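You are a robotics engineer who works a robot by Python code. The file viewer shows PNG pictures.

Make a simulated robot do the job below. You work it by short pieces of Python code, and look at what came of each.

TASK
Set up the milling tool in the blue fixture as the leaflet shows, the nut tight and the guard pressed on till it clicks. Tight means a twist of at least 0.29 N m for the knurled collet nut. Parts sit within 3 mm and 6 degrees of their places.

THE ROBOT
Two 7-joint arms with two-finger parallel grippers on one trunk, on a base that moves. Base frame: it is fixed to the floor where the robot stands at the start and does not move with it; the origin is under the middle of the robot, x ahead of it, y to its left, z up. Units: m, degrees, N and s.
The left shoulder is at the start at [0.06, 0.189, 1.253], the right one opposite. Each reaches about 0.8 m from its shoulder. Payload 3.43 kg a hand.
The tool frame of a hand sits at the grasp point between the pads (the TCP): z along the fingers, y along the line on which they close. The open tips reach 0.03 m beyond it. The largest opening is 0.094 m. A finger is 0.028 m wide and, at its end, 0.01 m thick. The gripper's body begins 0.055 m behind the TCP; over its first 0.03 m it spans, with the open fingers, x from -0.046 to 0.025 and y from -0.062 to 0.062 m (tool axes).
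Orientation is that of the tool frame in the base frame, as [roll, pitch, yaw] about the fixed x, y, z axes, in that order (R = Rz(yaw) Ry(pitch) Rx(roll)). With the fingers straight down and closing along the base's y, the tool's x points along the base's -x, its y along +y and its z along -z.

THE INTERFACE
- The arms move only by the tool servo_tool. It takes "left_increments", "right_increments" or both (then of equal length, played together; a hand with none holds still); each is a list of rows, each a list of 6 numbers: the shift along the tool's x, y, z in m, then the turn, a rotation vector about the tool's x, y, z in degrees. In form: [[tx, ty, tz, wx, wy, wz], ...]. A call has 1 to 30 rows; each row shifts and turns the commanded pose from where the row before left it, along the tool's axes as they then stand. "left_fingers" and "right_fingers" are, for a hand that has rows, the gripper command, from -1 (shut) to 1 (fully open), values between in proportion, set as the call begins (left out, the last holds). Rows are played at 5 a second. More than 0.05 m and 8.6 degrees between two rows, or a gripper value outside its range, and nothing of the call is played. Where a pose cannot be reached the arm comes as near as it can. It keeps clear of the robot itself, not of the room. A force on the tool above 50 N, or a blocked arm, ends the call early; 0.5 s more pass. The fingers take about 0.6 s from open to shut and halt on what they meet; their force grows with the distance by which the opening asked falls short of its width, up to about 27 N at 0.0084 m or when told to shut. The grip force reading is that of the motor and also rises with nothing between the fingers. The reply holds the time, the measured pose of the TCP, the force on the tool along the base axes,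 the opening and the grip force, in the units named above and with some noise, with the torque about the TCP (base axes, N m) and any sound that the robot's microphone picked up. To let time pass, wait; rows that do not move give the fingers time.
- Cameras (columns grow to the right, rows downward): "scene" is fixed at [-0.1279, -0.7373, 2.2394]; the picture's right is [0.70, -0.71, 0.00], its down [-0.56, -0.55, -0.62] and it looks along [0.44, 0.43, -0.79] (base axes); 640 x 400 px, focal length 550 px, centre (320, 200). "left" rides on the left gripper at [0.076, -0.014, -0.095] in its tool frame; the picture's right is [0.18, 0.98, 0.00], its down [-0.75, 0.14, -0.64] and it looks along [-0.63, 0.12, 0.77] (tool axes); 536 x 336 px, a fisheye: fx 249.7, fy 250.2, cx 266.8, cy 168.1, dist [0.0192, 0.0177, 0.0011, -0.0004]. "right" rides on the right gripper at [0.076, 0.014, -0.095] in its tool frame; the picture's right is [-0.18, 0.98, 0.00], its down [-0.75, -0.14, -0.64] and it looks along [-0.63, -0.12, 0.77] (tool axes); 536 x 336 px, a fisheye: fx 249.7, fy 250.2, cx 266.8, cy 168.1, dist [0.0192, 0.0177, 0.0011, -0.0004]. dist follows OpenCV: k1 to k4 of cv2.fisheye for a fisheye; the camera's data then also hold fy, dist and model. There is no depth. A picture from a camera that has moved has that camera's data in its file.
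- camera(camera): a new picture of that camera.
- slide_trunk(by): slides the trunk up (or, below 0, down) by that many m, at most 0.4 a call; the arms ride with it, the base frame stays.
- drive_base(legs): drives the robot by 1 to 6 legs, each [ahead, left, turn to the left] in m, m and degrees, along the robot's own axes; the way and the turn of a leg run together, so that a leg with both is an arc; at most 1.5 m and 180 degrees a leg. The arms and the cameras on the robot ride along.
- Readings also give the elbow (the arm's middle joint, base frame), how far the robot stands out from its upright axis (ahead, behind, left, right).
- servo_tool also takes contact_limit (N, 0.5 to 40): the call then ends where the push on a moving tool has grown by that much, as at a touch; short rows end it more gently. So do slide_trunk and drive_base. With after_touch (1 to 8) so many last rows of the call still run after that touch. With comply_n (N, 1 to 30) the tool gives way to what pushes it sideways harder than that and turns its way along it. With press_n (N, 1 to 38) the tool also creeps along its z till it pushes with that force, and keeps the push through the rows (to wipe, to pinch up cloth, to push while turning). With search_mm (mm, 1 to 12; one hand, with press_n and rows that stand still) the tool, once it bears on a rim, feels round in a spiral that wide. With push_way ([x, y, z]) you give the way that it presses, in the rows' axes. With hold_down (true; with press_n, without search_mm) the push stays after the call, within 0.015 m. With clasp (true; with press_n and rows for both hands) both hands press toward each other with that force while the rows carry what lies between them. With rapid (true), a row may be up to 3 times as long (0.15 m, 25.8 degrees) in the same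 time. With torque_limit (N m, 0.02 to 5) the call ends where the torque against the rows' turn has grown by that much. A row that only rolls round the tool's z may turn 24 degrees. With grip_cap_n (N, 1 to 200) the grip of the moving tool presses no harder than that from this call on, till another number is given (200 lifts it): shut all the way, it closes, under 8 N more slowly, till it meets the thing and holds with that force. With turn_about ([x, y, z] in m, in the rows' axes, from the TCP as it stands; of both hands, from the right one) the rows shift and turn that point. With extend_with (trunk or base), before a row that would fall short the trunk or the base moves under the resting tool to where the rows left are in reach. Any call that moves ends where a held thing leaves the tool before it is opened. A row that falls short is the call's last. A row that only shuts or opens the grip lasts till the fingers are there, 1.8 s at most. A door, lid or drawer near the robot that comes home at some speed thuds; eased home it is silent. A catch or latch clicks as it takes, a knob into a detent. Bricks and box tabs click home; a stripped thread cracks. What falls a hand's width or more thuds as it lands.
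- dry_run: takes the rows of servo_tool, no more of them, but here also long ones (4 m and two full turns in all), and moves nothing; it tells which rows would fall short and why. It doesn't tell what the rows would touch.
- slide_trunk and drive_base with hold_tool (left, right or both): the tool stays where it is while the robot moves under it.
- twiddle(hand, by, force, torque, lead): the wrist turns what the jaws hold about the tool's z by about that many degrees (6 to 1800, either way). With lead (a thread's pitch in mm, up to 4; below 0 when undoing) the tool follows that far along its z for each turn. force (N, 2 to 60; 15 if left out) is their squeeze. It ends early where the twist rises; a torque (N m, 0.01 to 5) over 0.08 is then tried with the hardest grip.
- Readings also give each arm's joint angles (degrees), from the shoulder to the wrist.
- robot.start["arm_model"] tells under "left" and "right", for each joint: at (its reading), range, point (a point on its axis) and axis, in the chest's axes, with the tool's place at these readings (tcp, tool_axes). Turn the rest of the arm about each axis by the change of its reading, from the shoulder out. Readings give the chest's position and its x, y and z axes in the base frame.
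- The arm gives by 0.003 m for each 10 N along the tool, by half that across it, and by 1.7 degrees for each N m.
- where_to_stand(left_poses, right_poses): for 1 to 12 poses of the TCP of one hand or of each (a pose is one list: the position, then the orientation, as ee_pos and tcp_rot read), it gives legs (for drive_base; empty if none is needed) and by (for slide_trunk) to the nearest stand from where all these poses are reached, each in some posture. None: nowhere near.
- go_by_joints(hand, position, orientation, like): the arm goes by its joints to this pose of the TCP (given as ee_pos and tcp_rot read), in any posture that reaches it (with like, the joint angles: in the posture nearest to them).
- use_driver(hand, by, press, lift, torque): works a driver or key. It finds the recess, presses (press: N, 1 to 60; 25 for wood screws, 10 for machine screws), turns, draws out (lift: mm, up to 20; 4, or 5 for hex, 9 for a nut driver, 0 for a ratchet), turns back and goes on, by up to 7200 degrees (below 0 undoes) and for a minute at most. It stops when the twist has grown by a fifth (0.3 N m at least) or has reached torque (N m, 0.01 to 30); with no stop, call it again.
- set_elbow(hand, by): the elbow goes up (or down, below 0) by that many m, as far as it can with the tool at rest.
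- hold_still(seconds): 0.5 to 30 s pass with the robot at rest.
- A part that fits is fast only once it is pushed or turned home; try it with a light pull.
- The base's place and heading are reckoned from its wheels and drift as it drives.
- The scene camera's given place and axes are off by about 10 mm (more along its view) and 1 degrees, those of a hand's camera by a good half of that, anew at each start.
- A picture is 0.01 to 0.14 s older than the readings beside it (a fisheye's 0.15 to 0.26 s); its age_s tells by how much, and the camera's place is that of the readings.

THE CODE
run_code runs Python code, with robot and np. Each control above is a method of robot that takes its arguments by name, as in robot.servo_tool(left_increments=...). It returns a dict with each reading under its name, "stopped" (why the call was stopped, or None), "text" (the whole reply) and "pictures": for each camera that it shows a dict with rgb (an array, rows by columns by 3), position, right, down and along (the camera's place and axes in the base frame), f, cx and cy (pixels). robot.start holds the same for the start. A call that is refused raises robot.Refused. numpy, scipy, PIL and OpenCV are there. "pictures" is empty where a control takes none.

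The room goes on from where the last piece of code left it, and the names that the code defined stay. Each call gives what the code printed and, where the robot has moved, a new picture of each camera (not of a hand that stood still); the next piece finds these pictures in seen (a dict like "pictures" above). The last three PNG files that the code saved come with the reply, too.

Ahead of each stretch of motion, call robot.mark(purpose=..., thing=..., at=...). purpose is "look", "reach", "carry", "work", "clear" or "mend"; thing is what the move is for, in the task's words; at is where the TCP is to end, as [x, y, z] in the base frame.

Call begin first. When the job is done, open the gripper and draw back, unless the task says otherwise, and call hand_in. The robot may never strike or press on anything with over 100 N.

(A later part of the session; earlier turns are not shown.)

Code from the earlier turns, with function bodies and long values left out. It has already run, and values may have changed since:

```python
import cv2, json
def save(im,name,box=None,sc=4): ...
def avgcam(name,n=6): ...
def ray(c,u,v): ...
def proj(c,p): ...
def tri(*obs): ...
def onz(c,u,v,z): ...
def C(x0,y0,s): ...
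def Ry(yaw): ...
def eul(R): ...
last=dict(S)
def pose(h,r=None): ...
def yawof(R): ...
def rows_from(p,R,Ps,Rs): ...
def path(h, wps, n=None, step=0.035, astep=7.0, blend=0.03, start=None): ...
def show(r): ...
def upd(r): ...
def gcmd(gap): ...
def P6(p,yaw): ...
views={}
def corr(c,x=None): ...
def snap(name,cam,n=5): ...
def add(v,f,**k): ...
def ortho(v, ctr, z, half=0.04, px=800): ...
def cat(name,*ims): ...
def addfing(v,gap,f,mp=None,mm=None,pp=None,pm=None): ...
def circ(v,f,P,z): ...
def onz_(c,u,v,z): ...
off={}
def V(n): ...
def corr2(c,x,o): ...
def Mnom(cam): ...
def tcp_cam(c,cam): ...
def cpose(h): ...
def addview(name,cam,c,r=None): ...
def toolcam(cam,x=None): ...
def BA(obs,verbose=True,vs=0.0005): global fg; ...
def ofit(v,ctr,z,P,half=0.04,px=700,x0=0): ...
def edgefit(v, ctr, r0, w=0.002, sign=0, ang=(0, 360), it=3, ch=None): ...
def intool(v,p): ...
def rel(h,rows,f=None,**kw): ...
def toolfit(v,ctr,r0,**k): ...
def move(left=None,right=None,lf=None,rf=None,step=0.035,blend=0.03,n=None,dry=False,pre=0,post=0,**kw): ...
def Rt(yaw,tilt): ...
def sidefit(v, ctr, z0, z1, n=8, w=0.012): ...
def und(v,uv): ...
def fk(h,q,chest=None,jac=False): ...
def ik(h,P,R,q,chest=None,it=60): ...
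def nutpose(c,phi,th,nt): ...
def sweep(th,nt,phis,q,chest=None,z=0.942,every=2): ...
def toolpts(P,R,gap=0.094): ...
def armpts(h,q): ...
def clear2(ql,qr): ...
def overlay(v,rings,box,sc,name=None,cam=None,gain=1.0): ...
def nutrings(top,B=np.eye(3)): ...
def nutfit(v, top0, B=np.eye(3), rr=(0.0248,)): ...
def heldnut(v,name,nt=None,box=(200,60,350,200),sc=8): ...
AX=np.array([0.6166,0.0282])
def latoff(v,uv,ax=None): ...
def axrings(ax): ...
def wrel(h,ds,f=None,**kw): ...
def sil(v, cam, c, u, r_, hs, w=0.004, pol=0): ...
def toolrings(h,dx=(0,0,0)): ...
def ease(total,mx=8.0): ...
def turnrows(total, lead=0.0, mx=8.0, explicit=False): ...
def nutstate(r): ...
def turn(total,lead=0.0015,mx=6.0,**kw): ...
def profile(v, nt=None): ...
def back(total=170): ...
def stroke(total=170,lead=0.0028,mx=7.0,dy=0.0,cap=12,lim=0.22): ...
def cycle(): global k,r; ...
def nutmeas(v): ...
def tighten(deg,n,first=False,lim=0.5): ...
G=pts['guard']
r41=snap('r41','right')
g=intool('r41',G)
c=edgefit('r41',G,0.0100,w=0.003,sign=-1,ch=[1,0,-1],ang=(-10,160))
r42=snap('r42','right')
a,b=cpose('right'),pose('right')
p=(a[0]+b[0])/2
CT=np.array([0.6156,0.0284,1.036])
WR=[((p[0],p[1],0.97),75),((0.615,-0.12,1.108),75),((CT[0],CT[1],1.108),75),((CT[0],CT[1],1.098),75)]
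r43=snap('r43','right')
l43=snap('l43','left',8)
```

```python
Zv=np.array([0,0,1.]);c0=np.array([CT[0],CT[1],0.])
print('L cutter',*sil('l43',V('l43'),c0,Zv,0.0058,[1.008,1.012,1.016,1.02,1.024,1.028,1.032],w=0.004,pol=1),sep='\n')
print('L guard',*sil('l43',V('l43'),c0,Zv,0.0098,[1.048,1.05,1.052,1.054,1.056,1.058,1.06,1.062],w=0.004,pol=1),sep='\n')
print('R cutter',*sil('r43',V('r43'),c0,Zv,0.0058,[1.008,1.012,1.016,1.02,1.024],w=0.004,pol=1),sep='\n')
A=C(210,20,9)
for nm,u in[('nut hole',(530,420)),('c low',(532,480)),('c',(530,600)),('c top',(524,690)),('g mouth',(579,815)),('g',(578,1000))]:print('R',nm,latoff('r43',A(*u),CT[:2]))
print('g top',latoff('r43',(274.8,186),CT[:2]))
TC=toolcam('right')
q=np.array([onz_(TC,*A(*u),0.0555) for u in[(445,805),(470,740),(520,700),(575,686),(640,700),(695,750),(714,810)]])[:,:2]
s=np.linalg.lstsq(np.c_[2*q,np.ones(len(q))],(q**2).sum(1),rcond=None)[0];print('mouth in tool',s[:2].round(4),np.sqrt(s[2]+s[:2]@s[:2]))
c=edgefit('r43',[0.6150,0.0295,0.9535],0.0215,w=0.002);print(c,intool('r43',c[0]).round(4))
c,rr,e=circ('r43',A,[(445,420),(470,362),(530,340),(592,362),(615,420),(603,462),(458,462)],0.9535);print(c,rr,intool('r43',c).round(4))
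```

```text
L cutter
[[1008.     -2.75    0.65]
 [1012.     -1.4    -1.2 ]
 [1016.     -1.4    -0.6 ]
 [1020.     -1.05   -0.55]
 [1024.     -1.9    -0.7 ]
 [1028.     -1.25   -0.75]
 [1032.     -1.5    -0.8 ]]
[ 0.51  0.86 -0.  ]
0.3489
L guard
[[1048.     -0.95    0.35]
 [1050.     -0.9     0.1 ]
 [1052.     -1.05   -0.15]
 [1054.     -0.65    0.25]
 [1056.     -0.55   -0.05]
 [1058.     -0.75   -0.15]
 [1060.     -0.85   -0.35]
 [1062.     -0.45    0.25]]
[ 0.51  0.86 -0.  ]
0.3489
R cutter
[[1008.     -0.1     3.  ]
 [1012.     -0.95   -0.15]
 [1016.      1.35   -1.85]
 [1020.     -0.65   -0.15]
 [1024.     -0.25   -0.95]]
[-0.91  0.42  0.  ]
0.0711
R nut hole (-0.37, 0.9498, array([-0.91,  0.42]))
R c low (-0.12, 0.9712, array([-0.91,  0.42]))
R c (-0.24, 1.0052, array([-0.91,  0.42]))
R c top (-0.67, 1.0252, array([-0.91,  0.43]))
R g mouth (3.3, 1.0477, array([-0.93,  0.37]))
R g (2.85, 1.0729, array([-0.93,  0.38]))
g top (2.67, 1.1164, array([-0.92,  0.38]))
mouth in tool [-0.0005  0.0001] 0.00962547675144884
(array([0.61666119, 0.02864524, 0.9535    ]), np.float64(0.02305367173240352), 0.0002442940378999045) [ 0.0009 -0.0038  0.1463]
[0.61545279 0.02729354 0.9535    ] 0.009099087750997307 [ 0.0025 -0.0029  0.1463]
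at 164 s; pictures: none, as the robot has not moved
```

```python
r=wrel('right',[[0.0018,-0.0015,-0.0005],[0.0012,-0.001,-0.001],[0,0,-0.002],[0,0,-0.003],[0,0,-0.003],[0,0,-0.004]]+[[0,0,-0.005]]*14,contact_limit=4)
print(r['text'][-300:])
r44=snap('r44','right');l44=snap('l44','left',8);off['l44']=off['l39'].copy()
save(r44['rgb'],'a.png',(200,20,350,220),6);save(l44['rgb'],'b.png',(0,100,110,210),10)
```

```text
left [0.3874 0.2465 1.1402] yaw 20.1 [179.8, 0.0, -159.9] F [-0.8, -0.3, 0.3] T [0.03, -0.01, -0.03] gap 0.0939 0.1
right [0.6157 0.0277 1.0278] yaw 75.2 [-179.9, 0.1, -104.8] F [-1.5, -0.6, 1.6] T [0.01, 0.04, 0.0] gap 0.0191 27.1
stopped stopped in row 20 (right hand): the force on the tool changed by as much as was asked; the commanded pose now lies on the row's line, as far along as the tool got clock 167.9 {"right joints allow a turn about the tool's z of": [220.0, -120.0], 'stopped in row 20 (right hand)': "the force on the tool changed by as much as was asked; the commanded pose now lies on the row's line, as far along as the tool got"}
  cam-pose right [0.617  0.0271 1.0274] yaw 75.2 z [ 0.0026  0.0002 -1.    ]
 0.271, 0.274]
chest position: [0.1292, 0.0411, 1.252]
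chest axes: [[1.0, -0.004, -0.0011], [0.004, 1.0, -0.0006], [0.0011, 0.0006, 1.0]]
stopped in row 20 (right hand): the force on the tool changed by as much as was asked; the commanded pose now lies on the row's line, as far along as the tool got
at 168 s; pictures: scene, right, a.png, b.png
```

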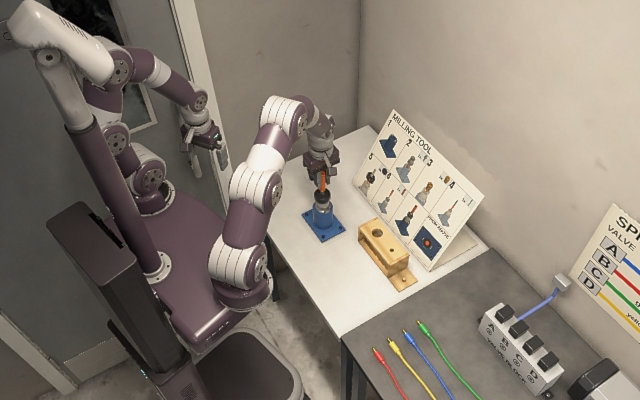

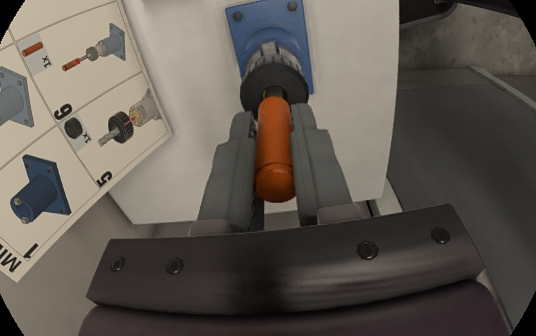

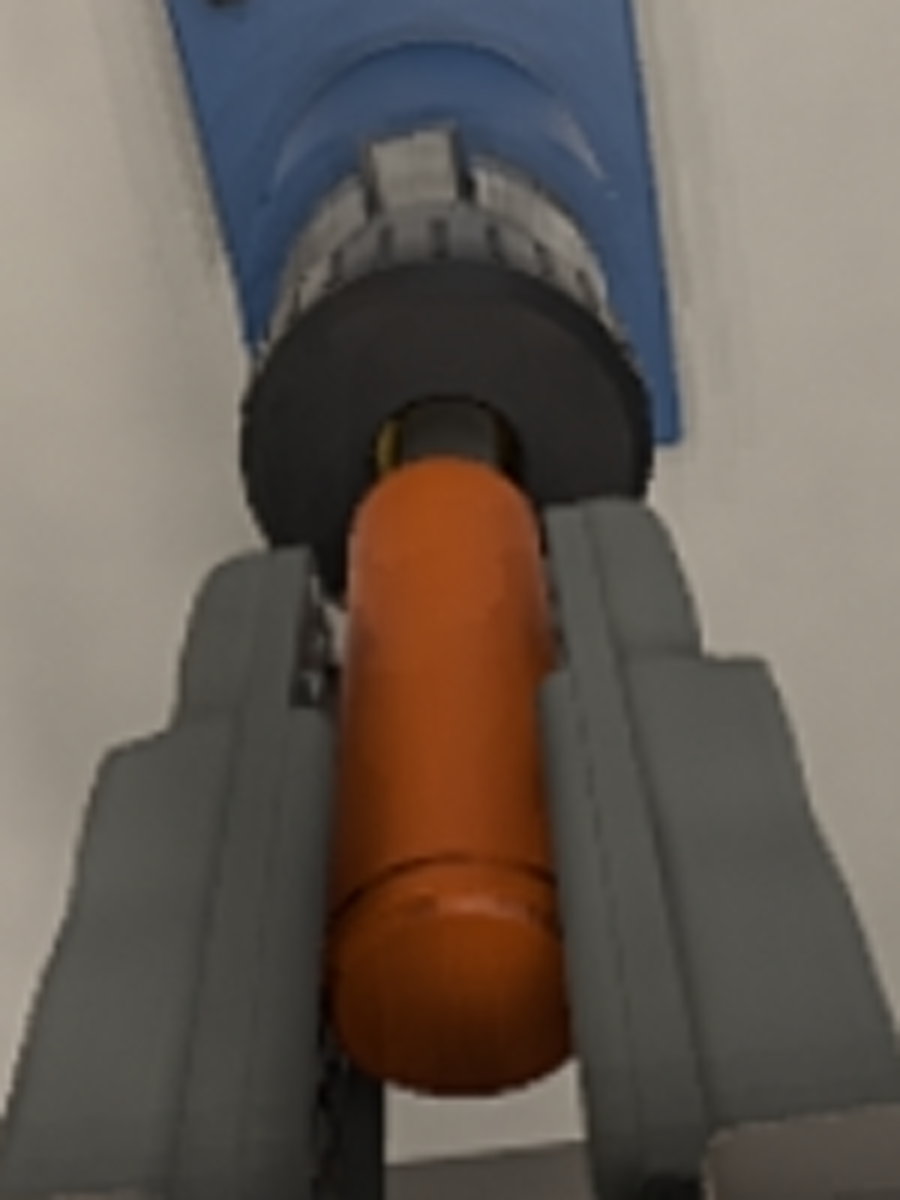

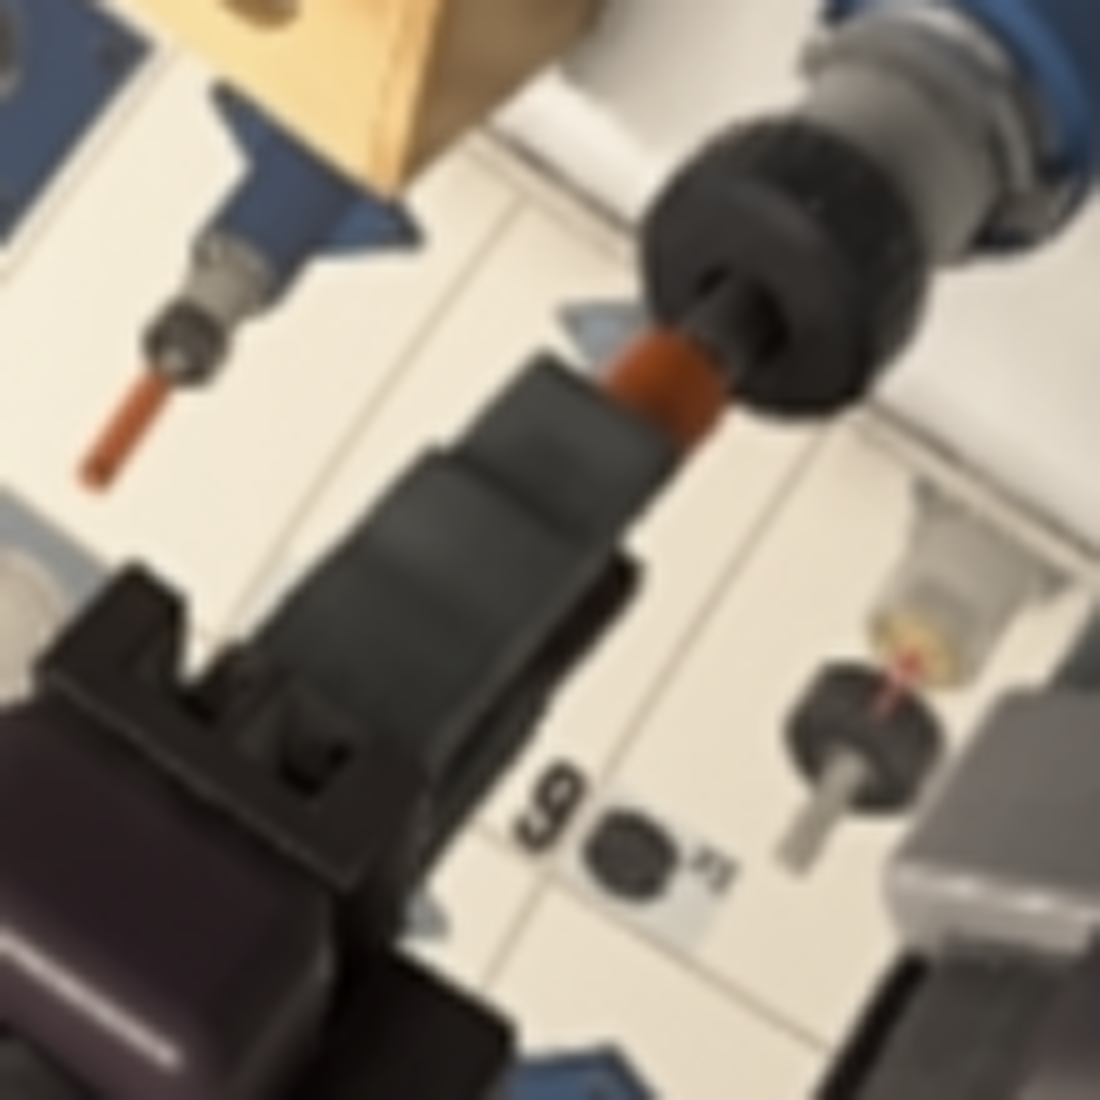

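```python
robot.mark(purpose='work',thing='orange guard',at=[0.6162,0.0277,1.024])
r=rel('right',[[0]]*6,press_n=14);print(r['text'])
r45=snap('r45','right');save(r45['rgb'],'a.png',(200,20,350,220),6)
```

```text
left [0.3877 0.2452 1.139 ] yaw 20.1 [179.8, 0.1, -159.9] F [-0.2, -0.1, -1.0] T [-0.01, 0.0, -0.03] gap 0.0939 0.1
right [0.6165 0.0272 1.0268] yaw 75.2 [-179.7, 0.1, -104.8] F [-1.8, 0.1, 13.8] T [-0.1, 0.16, 0.0] gap 0.0191 26.8
stopped None clock 169.3 {'left_mean force': [-0.12, -0.14, -0.04], 'right_mean force': [-1.53, -0.5, 11.21], "right joints allow a turn about the tool's z of": [220.0, -120.0], 'heard': 'snap'}
  cam-pose right [0.616  0.0269 1.0247] yaw 75.2 z [ 0.0039  0.0002 -1.    ]
clock: 169.3
left_ee_pos: [0.3877, 0.2452, 1.139]
left_tcp_rot: [179.8, 0.1, -159.9]
left_contact_force: [-0.2, -0.1, -1.0]
left_mean force: [-0.12, -0.14, -0.04]
left_ft_torque: [-0.01, 0.0, -0.03]
left_finger_gap: 0.0939
left_finger_force: 0.1
left_joint angles: [5.2, -16.8, 28.8, 134.8, -0.2, 33.2, 15.3]
left_elbow: [0.2084, 0.2298, 1.5485]
right_ee_pos: [0.6165, 0.0272, 1.0268]
right_tcp_rot: [-179.7, 0.1, -104.8]
right_contact_force: [-1.8, 0.1, 13.8]
right_mean force: [-1.53, -0.5, 11.21]
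right_ft_torque: [-0.1, 0.16, 0.0]
right_finger_gap: 0.0191
right_finger_force: 26.8
right_joint angles: [-22.8, 46.8, 9.0, 85.7, -0.1, 38.3, -52.6]
right_elbow: [0.4301, -0.0468, 1.4228]
right joints allow a turn about the tool's z of: [220.0, -120.0]
trunk travel left (down, up): [-0.825, 0.165]
robot x, y, heading: [0.1307, 0.0352, 0.1]
stands out: [0.539, 0.262, 0.271, 0.274]
chest position: [0.1284, 0.0406, 1.2528]
chest axes: [[1.0, -0.004, 0.0002], [0.004, 1.0, -0.0005], [-0.0002, 0.0005, 1.0]]
heard: snap
at 169 s; pictures: scene, a.png
```

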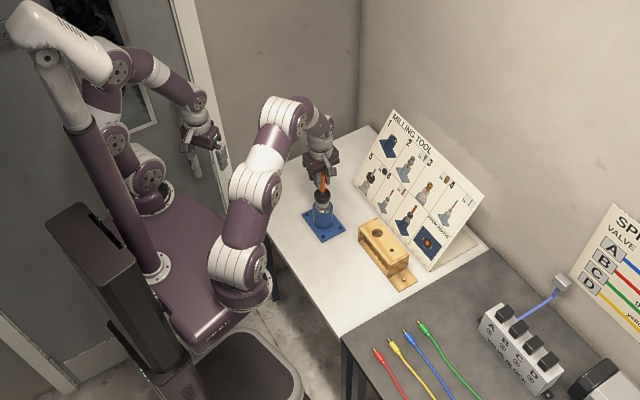

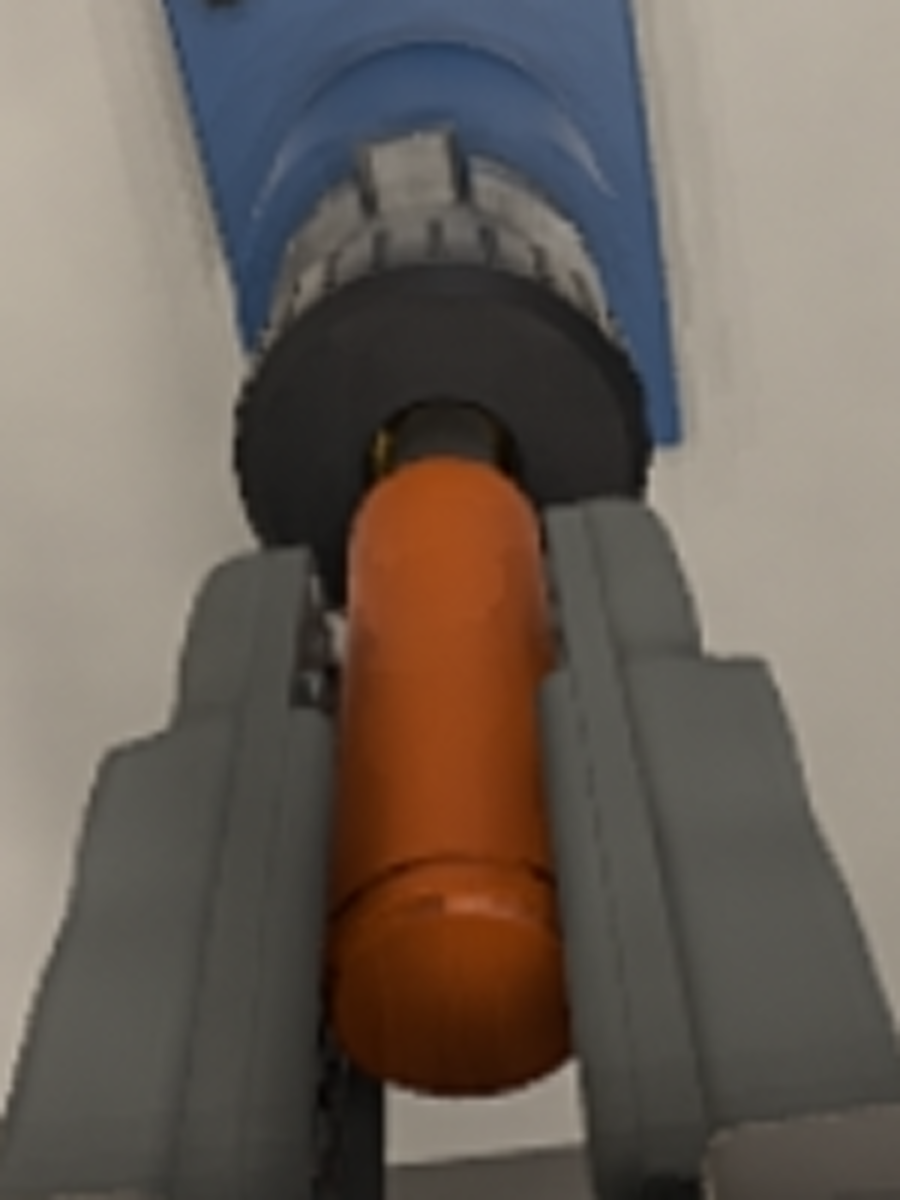

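```python
r=rel('right',[[0]]*5,press_n=2.5,push_way=[0,0,-1])
r46=snap('r46','right');save(r46['rgb'],'a.png',(200,20,350,220),6)
```

```text
left [0.3887 0.2459 1.1398] yaw 20.1 [179.8, 0.0, -159.9] F [0.3, -0.2, 0.1] T [0.0, -0.01, -0.02] gap 0.0939 0.0
right [0.6158 0.0284 1.0331] yaw 75.2 [-180.0, 0.1, -104.8] F [-1.4, 0.7, -1.5] T [0.03, 0.13, -0.02] gap 0.0191 27.0
stopped None clock 170.5 {'left_mean force': [-0.04, -0.31, 0.08], 'right_mean force': [-1.18, -0.29, 1.26], "right joints allow a turn about the tool's z of": [220.0, -120.0]}
  cam-pose right [0.6161 0.0278 1.0331] yaw 75.3 z [-0.0002  0.0019 -1.    ]
at 171 s; pictures: scene, right, a.png
```

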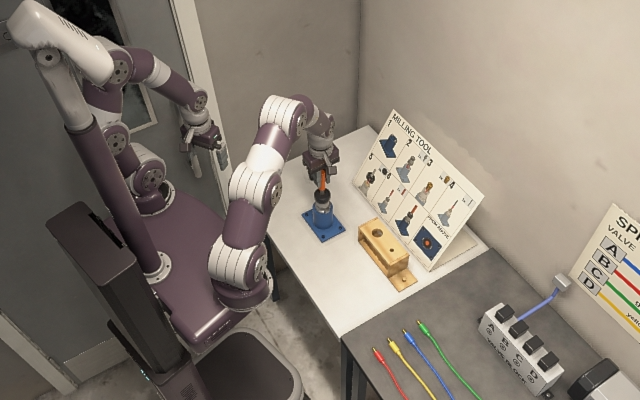

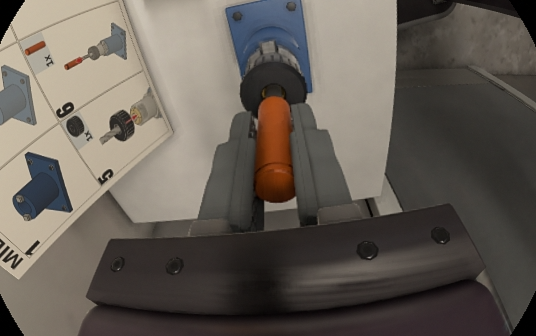

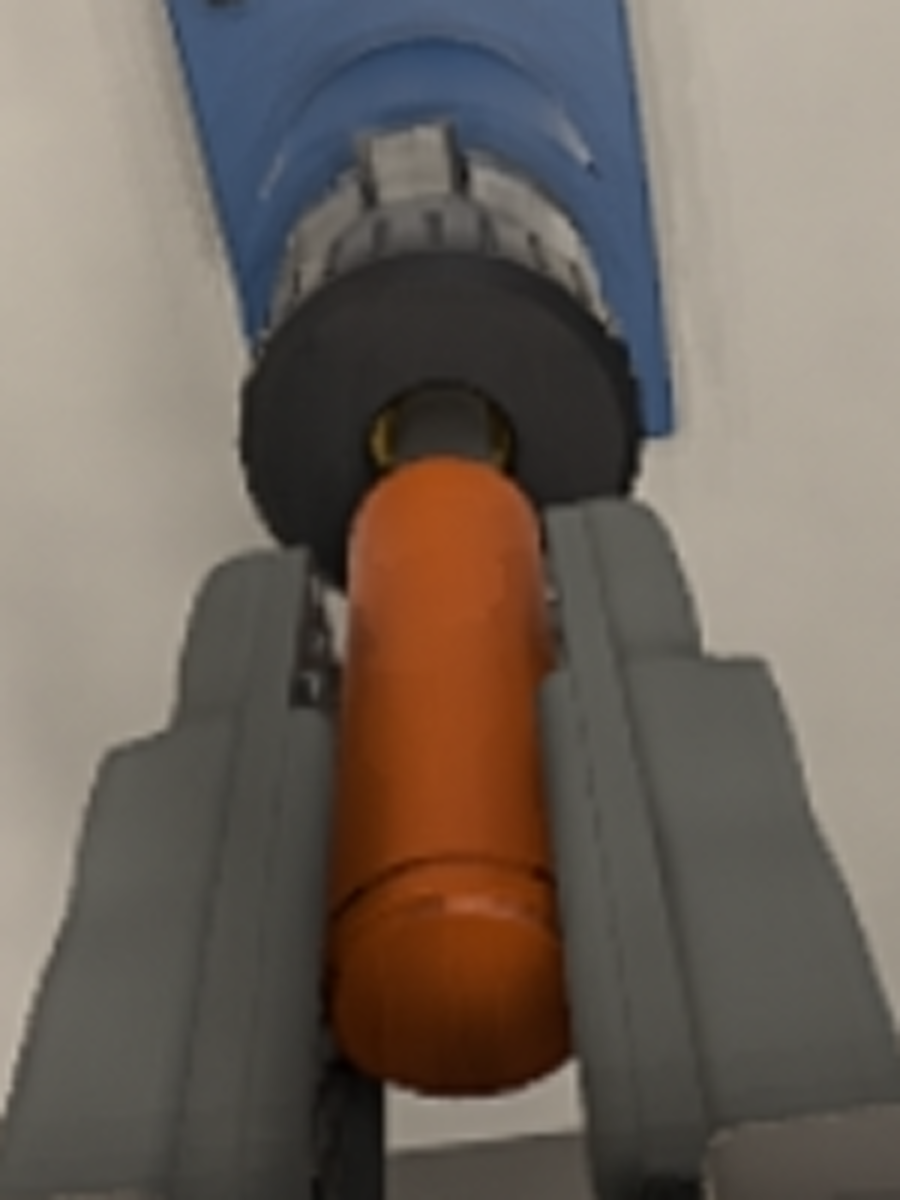

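```python
r=upd(robot.hold_still(seconds=1.5))
l46=snap('l46','left',10);off['l46']=off['l39'].copy();r46=snap('r46','right',8)
def crop(im,box,sc,g=1.5): return cv2.resize((255*(im[box[1]:box[3],box[0]:box[2]]/255.)**(1/g)).astype(np.uint8),None,fx=sc,fy=sc,interpolation=cv2.INTER_CUBIC)
bx=(50,110,95,155)
cat('a.png',crop(l43['rgb'],bx,11),crop(l44['rgb'],bx,11),crop(l46['rgb'],bx,11))
bx=(255,75,295,110)
cat('b.png',crop(r44['rgb'],bx,12),crop(r45['rgb'],bx,12),crop(r46['rgb'],bx,12))
```

```text
left [0.3885 0.2459 1.1398] yaw 20.1 [179.8, 0.0, -159.9] F [-0.5, -0.2, 0.2] T [0.01, 0.0, 0.02] gap 0.0939 0.2
right [0.6158 0.0283 1.033 ] yaw 75.2 [-179.9, 0.1, -104.8] F [-1.7, -0.3, -1.0] T [0.01, 0.1, 0.02] gap 0.0191 26.6
stopped None clock 172.0 {'left_mean force': [-0.01, 0.09, 0.12], 'right_mean force': [-1.1, 0.36, -0.71]}
at 172 s; pictures: scene, a.png, b.png
```

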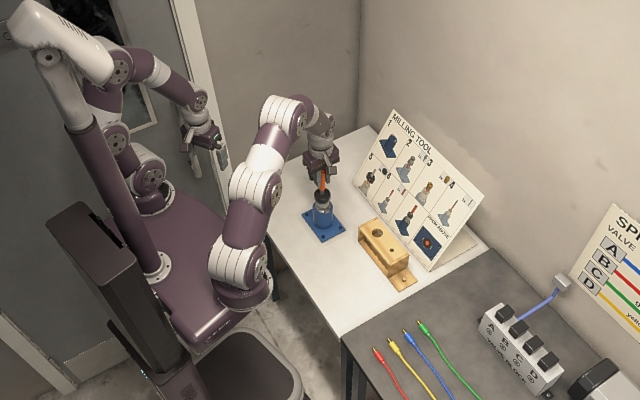

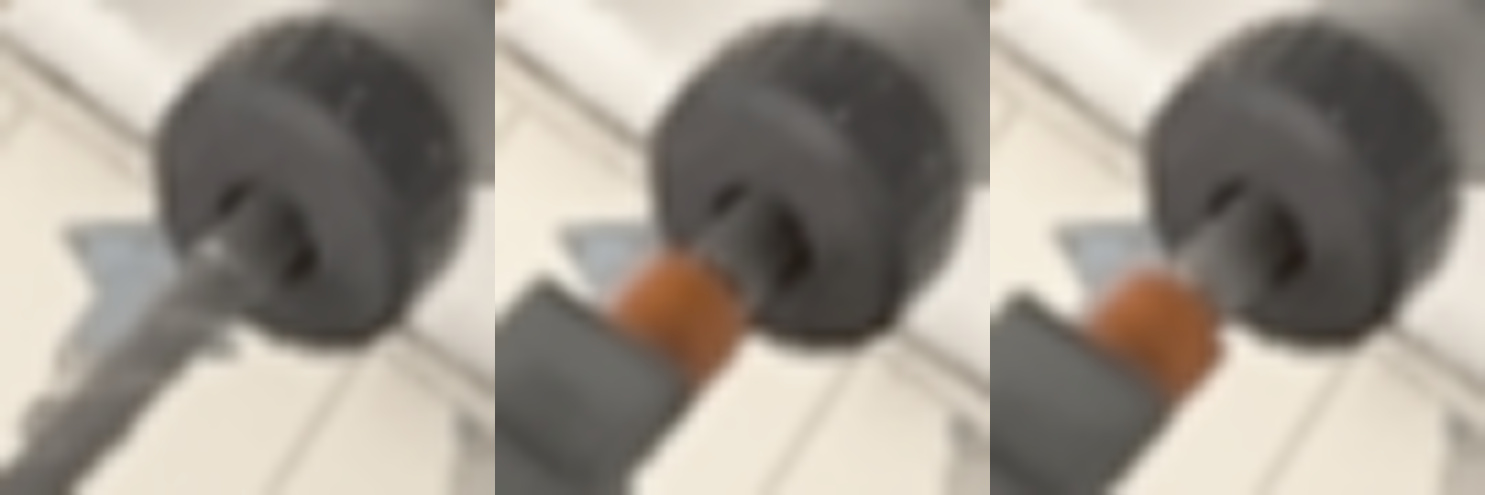

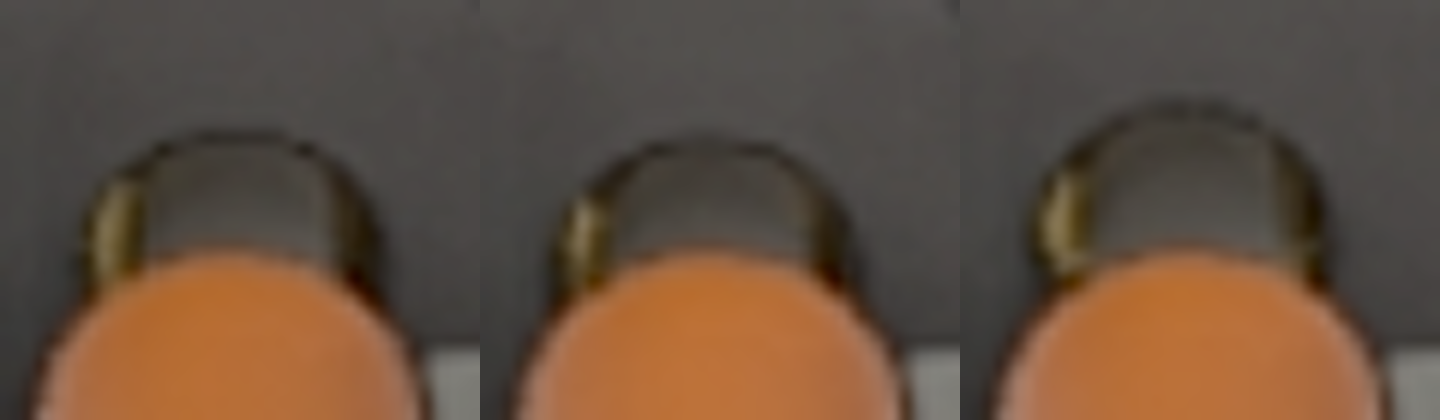

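```python
robot.mark(purpose='mend',thing='orange guard',at=[0.6162,0.0277,1.025])
r=wrel('right',[[-0.0002,0,-0.002]]+[[0,0,-0.002]]*5,contact_limit=3)
r47=snap('r47','right')
r=rel('right',[[0]]*5,press_n=14)
r48=snap('r48','right');l48=snap('l48','left',10);off['l48']=off['l39'].copy()
bx=(255,75,295,110)
cat('b.png',crop(r45['rgb'],bx,12),crop(r47['rgb'],bx,12),crop(r48['rgb'],bx,12))
bx=(50,110,95,155)
cat('a.png',crop(l44['rgb'],bx,11),crop(l46['rgb'],bx,11),crop(l48['rgb'],bx,11))
```

```text
left [0.3885 0.2459 1.1397] yaw 20.1 [179.8, 0.0, -159.9] F [0.1, 0.2, 1.1] T [0.02, -0.04, 0.02] gap 0.0939 0.0
right [0.6168 0.0283 1.027 ] yaw 75.2 [-180.0, 0.1, -104.8] F [-0.9, -0.1, -0.1] T [0.02, 0.08, -0.03] gap 0.0191 26.1
stopped stopped in row 5 (right hand): the force on the tool changed by as much as was asked; the commanded pose now lies on the row's line, as far along as the tool got clock 173.5 {"right joints allow a turn about the tool's z of": [220.0, -120.0], 'stopped in row 5 (right hand)': "the force on the tool changed by as much as was asked; the commanded pose now lies on the row's line, as far along as the tool got"}
  cam-pose right [0.6151 0.0277 1.0256] yaw 75.2 z [ 0.0015 -0.0001 -1.    ]
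left [0.3858 0.2466 1.1401] yaw 20.1 [179.8, 0.1, -159.9] F [0.3, 0.0, -0.5] T [-0.02, 0.01, 0.02] gap 0.0939 0.1
right [0.6166 0.0285 1.0269] yaw 75.2 [-179.8, 0.1, -104.8] F [-1.8, -0.9, 12.7] T [-0.07, 0.22, 0.01] gap 0.0191 27.4
stopped None clock 174.6 {'left_mean force': [-0.3, 0.15, -0.13], 'right_mean force': [-2.06, -0.59, 12.28], "right joints allow a turn about the tool's z of": [220.0, -120.0]}
  cam-pose right [0.6154 0.0286 1.0257] yaw 75.3 z [ 0.003   0.0008 -1.    ]
at 175 s; pictures: scene, right, b.png, a.png
```

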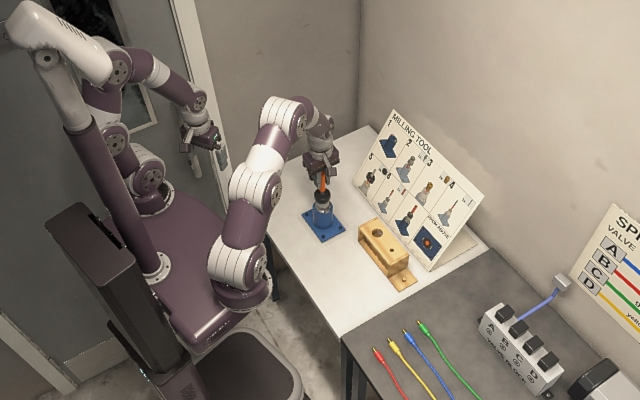

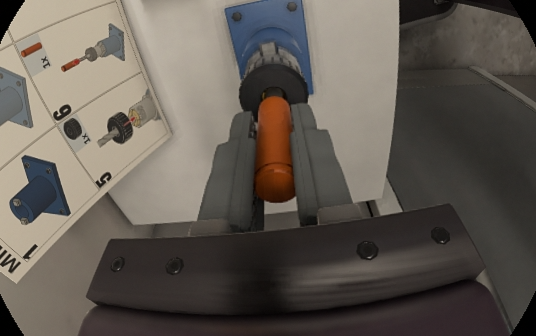

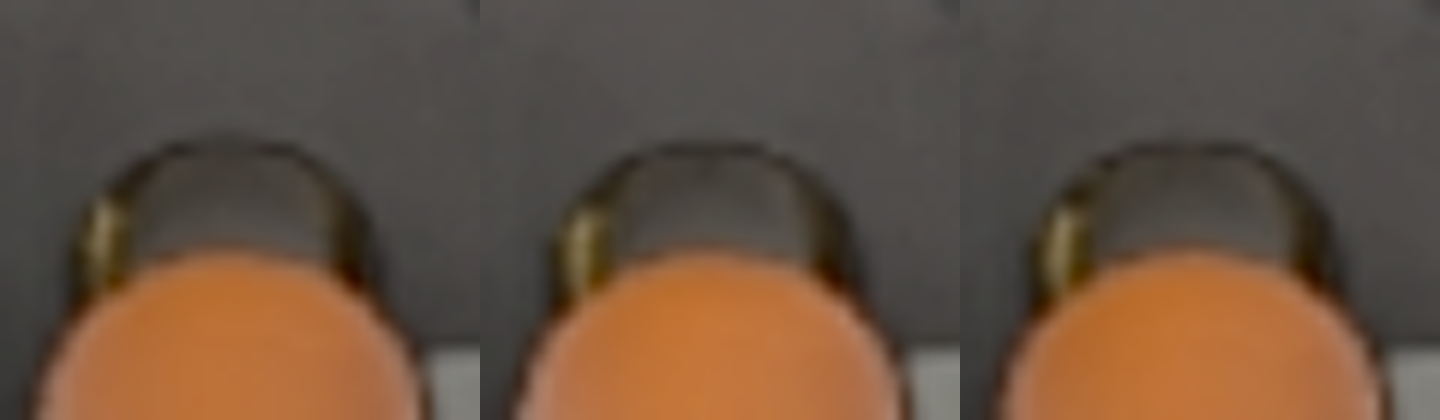

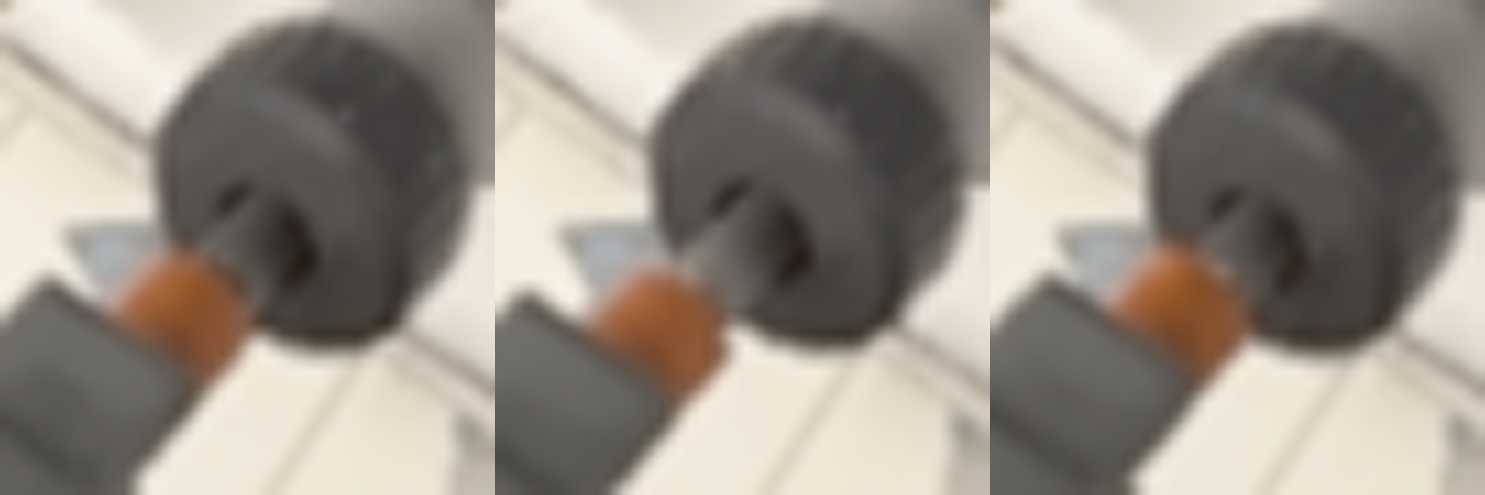

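```python
# rectify the leaflet's last panels from stored views and compare with a model of the real assembly
def rect(v,a,b,wid=0.45,px=1000):
    # pinhole re-view centred on the segment a-b, a at the bottom
    c=V(v);da=ray(c,*a)[1];db=ray(c,*b)[1];m=da+db;m/=np.linalg.norm(m);u=db-da;u-=m*(u@m);L=np.linalg.norm(u);u/=L;rt=np.cross(m,u)
    ys=np.linspace(.62,-.62,px)*L;xs=np.linspace(-wid,wid,int(px*wid/.62))*L
    D=m+ys[:,None,None]*u+xs[None,:,None]*rt
    uv=proj(c,c['position']+D.reshape(-1,3)).astype(np.float32).reshape(len(ys),len(xs),2)
    return (255*(cv2.remap(views[v]['rgb'],uv[...,0],uv[...,1],cv2.INTER_LANCZOS4)/255.)**(1/1.4)).astype(np.uint8)
A=C(255,130,11);B=C(110,140,9);Z25=C(0,0,2.5)
cat('a.png',rect('r2',A(388,192),A(486,1047),.3,1100),rect('r39',Z25(590,150),Z25(594,298),.3,1100),rect('r38',(111,112),(117.5,174),.3,1100))
cat('b.png',rect('r16',B(690,350),B(260,830),.35,1100),rect('r9',(198,137),(149,201),.35,1100))
```

```text
at 175 s; pictures: a.png, b.png
```

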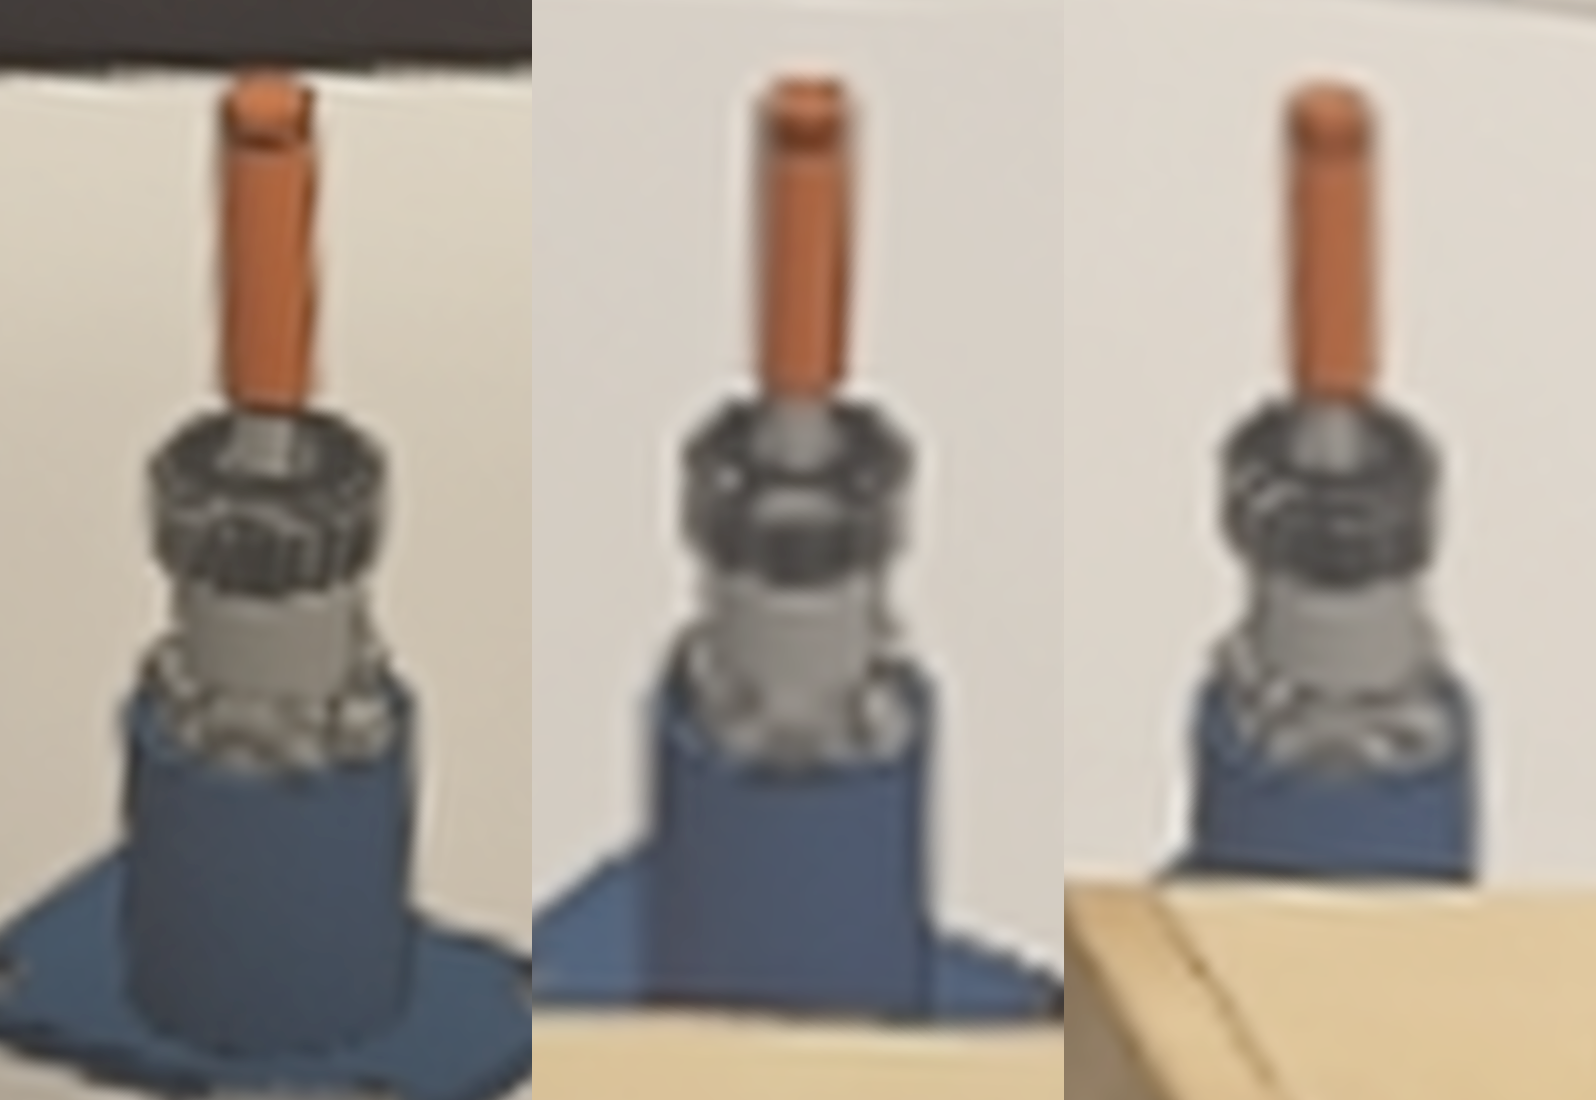

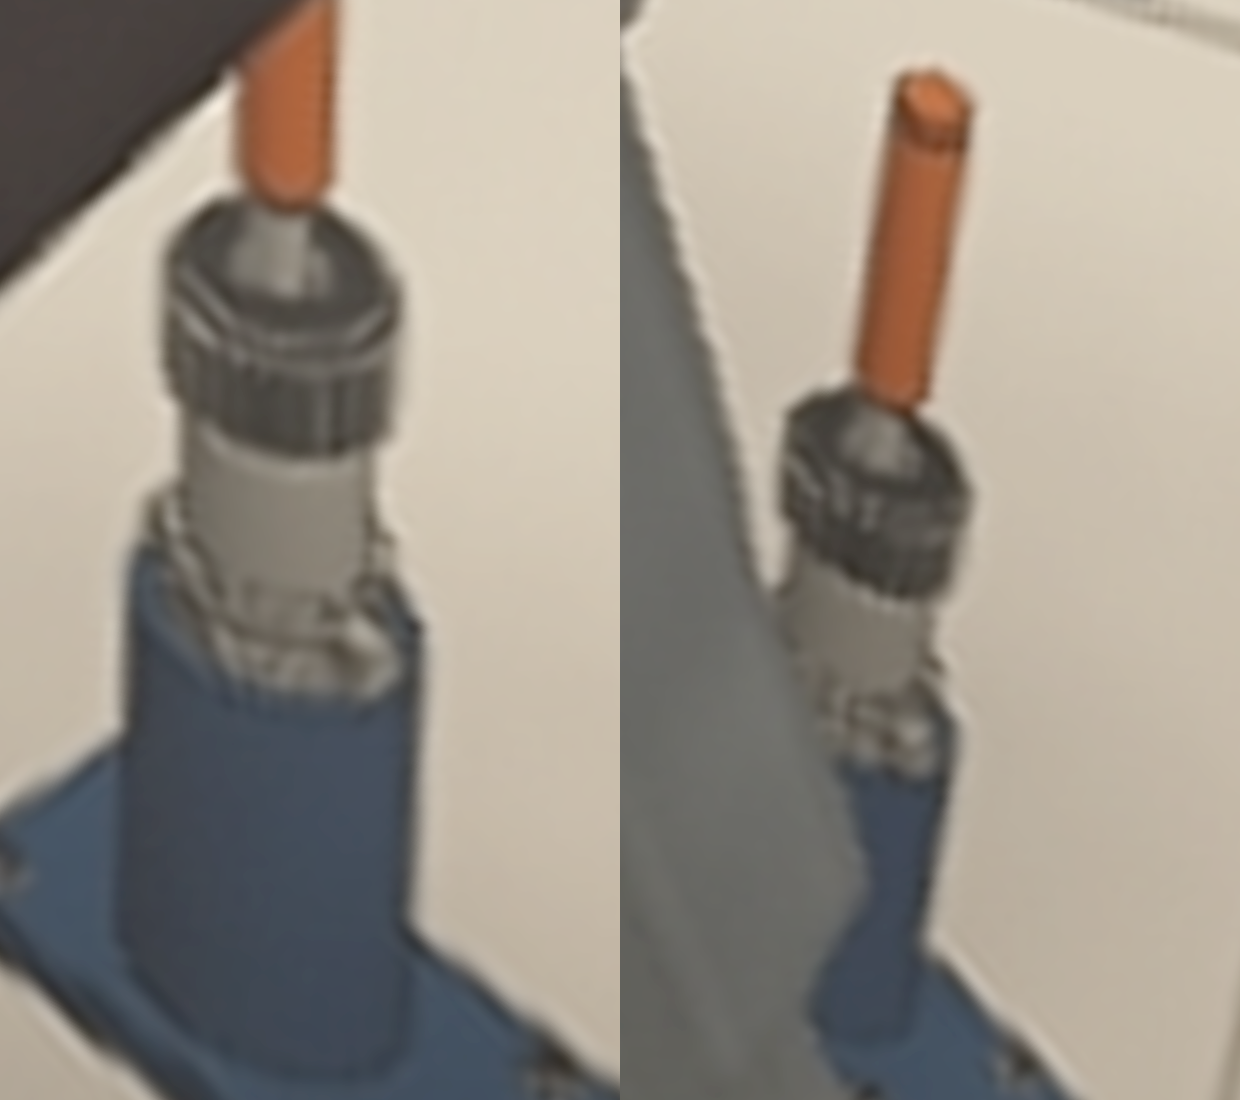

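```python
robot.mark(purpose='clear',thing='orange guard',at=[0.56,-0.18,1.08])
move(right=[((0.606,-0.012,1.05),75.2),((0.56,-0.18,1.08),75.2)],rf=1.0,pre=1,step=0.035)
r50=snap('r50','right',8);l50=snap('l50','left',8);s50=snap('s50','scene',8)
off['l50']=off['l39'].copy()
rings=[([*AX,.9525],.0215,(255,0,0)),([*AX,.970],.0097,(0,255,0)),([*AX,1.040],.0097,(0,255,0))]
overlay('l50',rings,(20,50,160,190),7,'a.png');save(s50['rgb'],'b.png',(250,140,440,310),6);save(r50['rgb'],'c.png',None,2.5)
```

```text
left [0.3884 0.2442 1.1399] yaw 19.9 [179.9, 0.0, -160.1] F [-0.1, 0.2, -0.5] T [0.0, 0.04, 0.02] gap 0.0939 0.0
right [ 0.5586 -0.1805  1.0753] yaw 75.1 [-179.8, -0.1, -104.9] F [0.3, 0.1, -0.5] T [0.02, -0.01, 0.0] gap 0.0938 0.1
stopped None clock 178.5 {"right joints allow a turn about the tool's z of": [250.0, -90.0]}
  cam-pose right [ 0.5591 -0.1802  1.0745] yaw 75.3 z [ 0.0019 -0.0035 -1.    ]
at 178 s; pictures: scene, right, a.png, b.png, c.png
```

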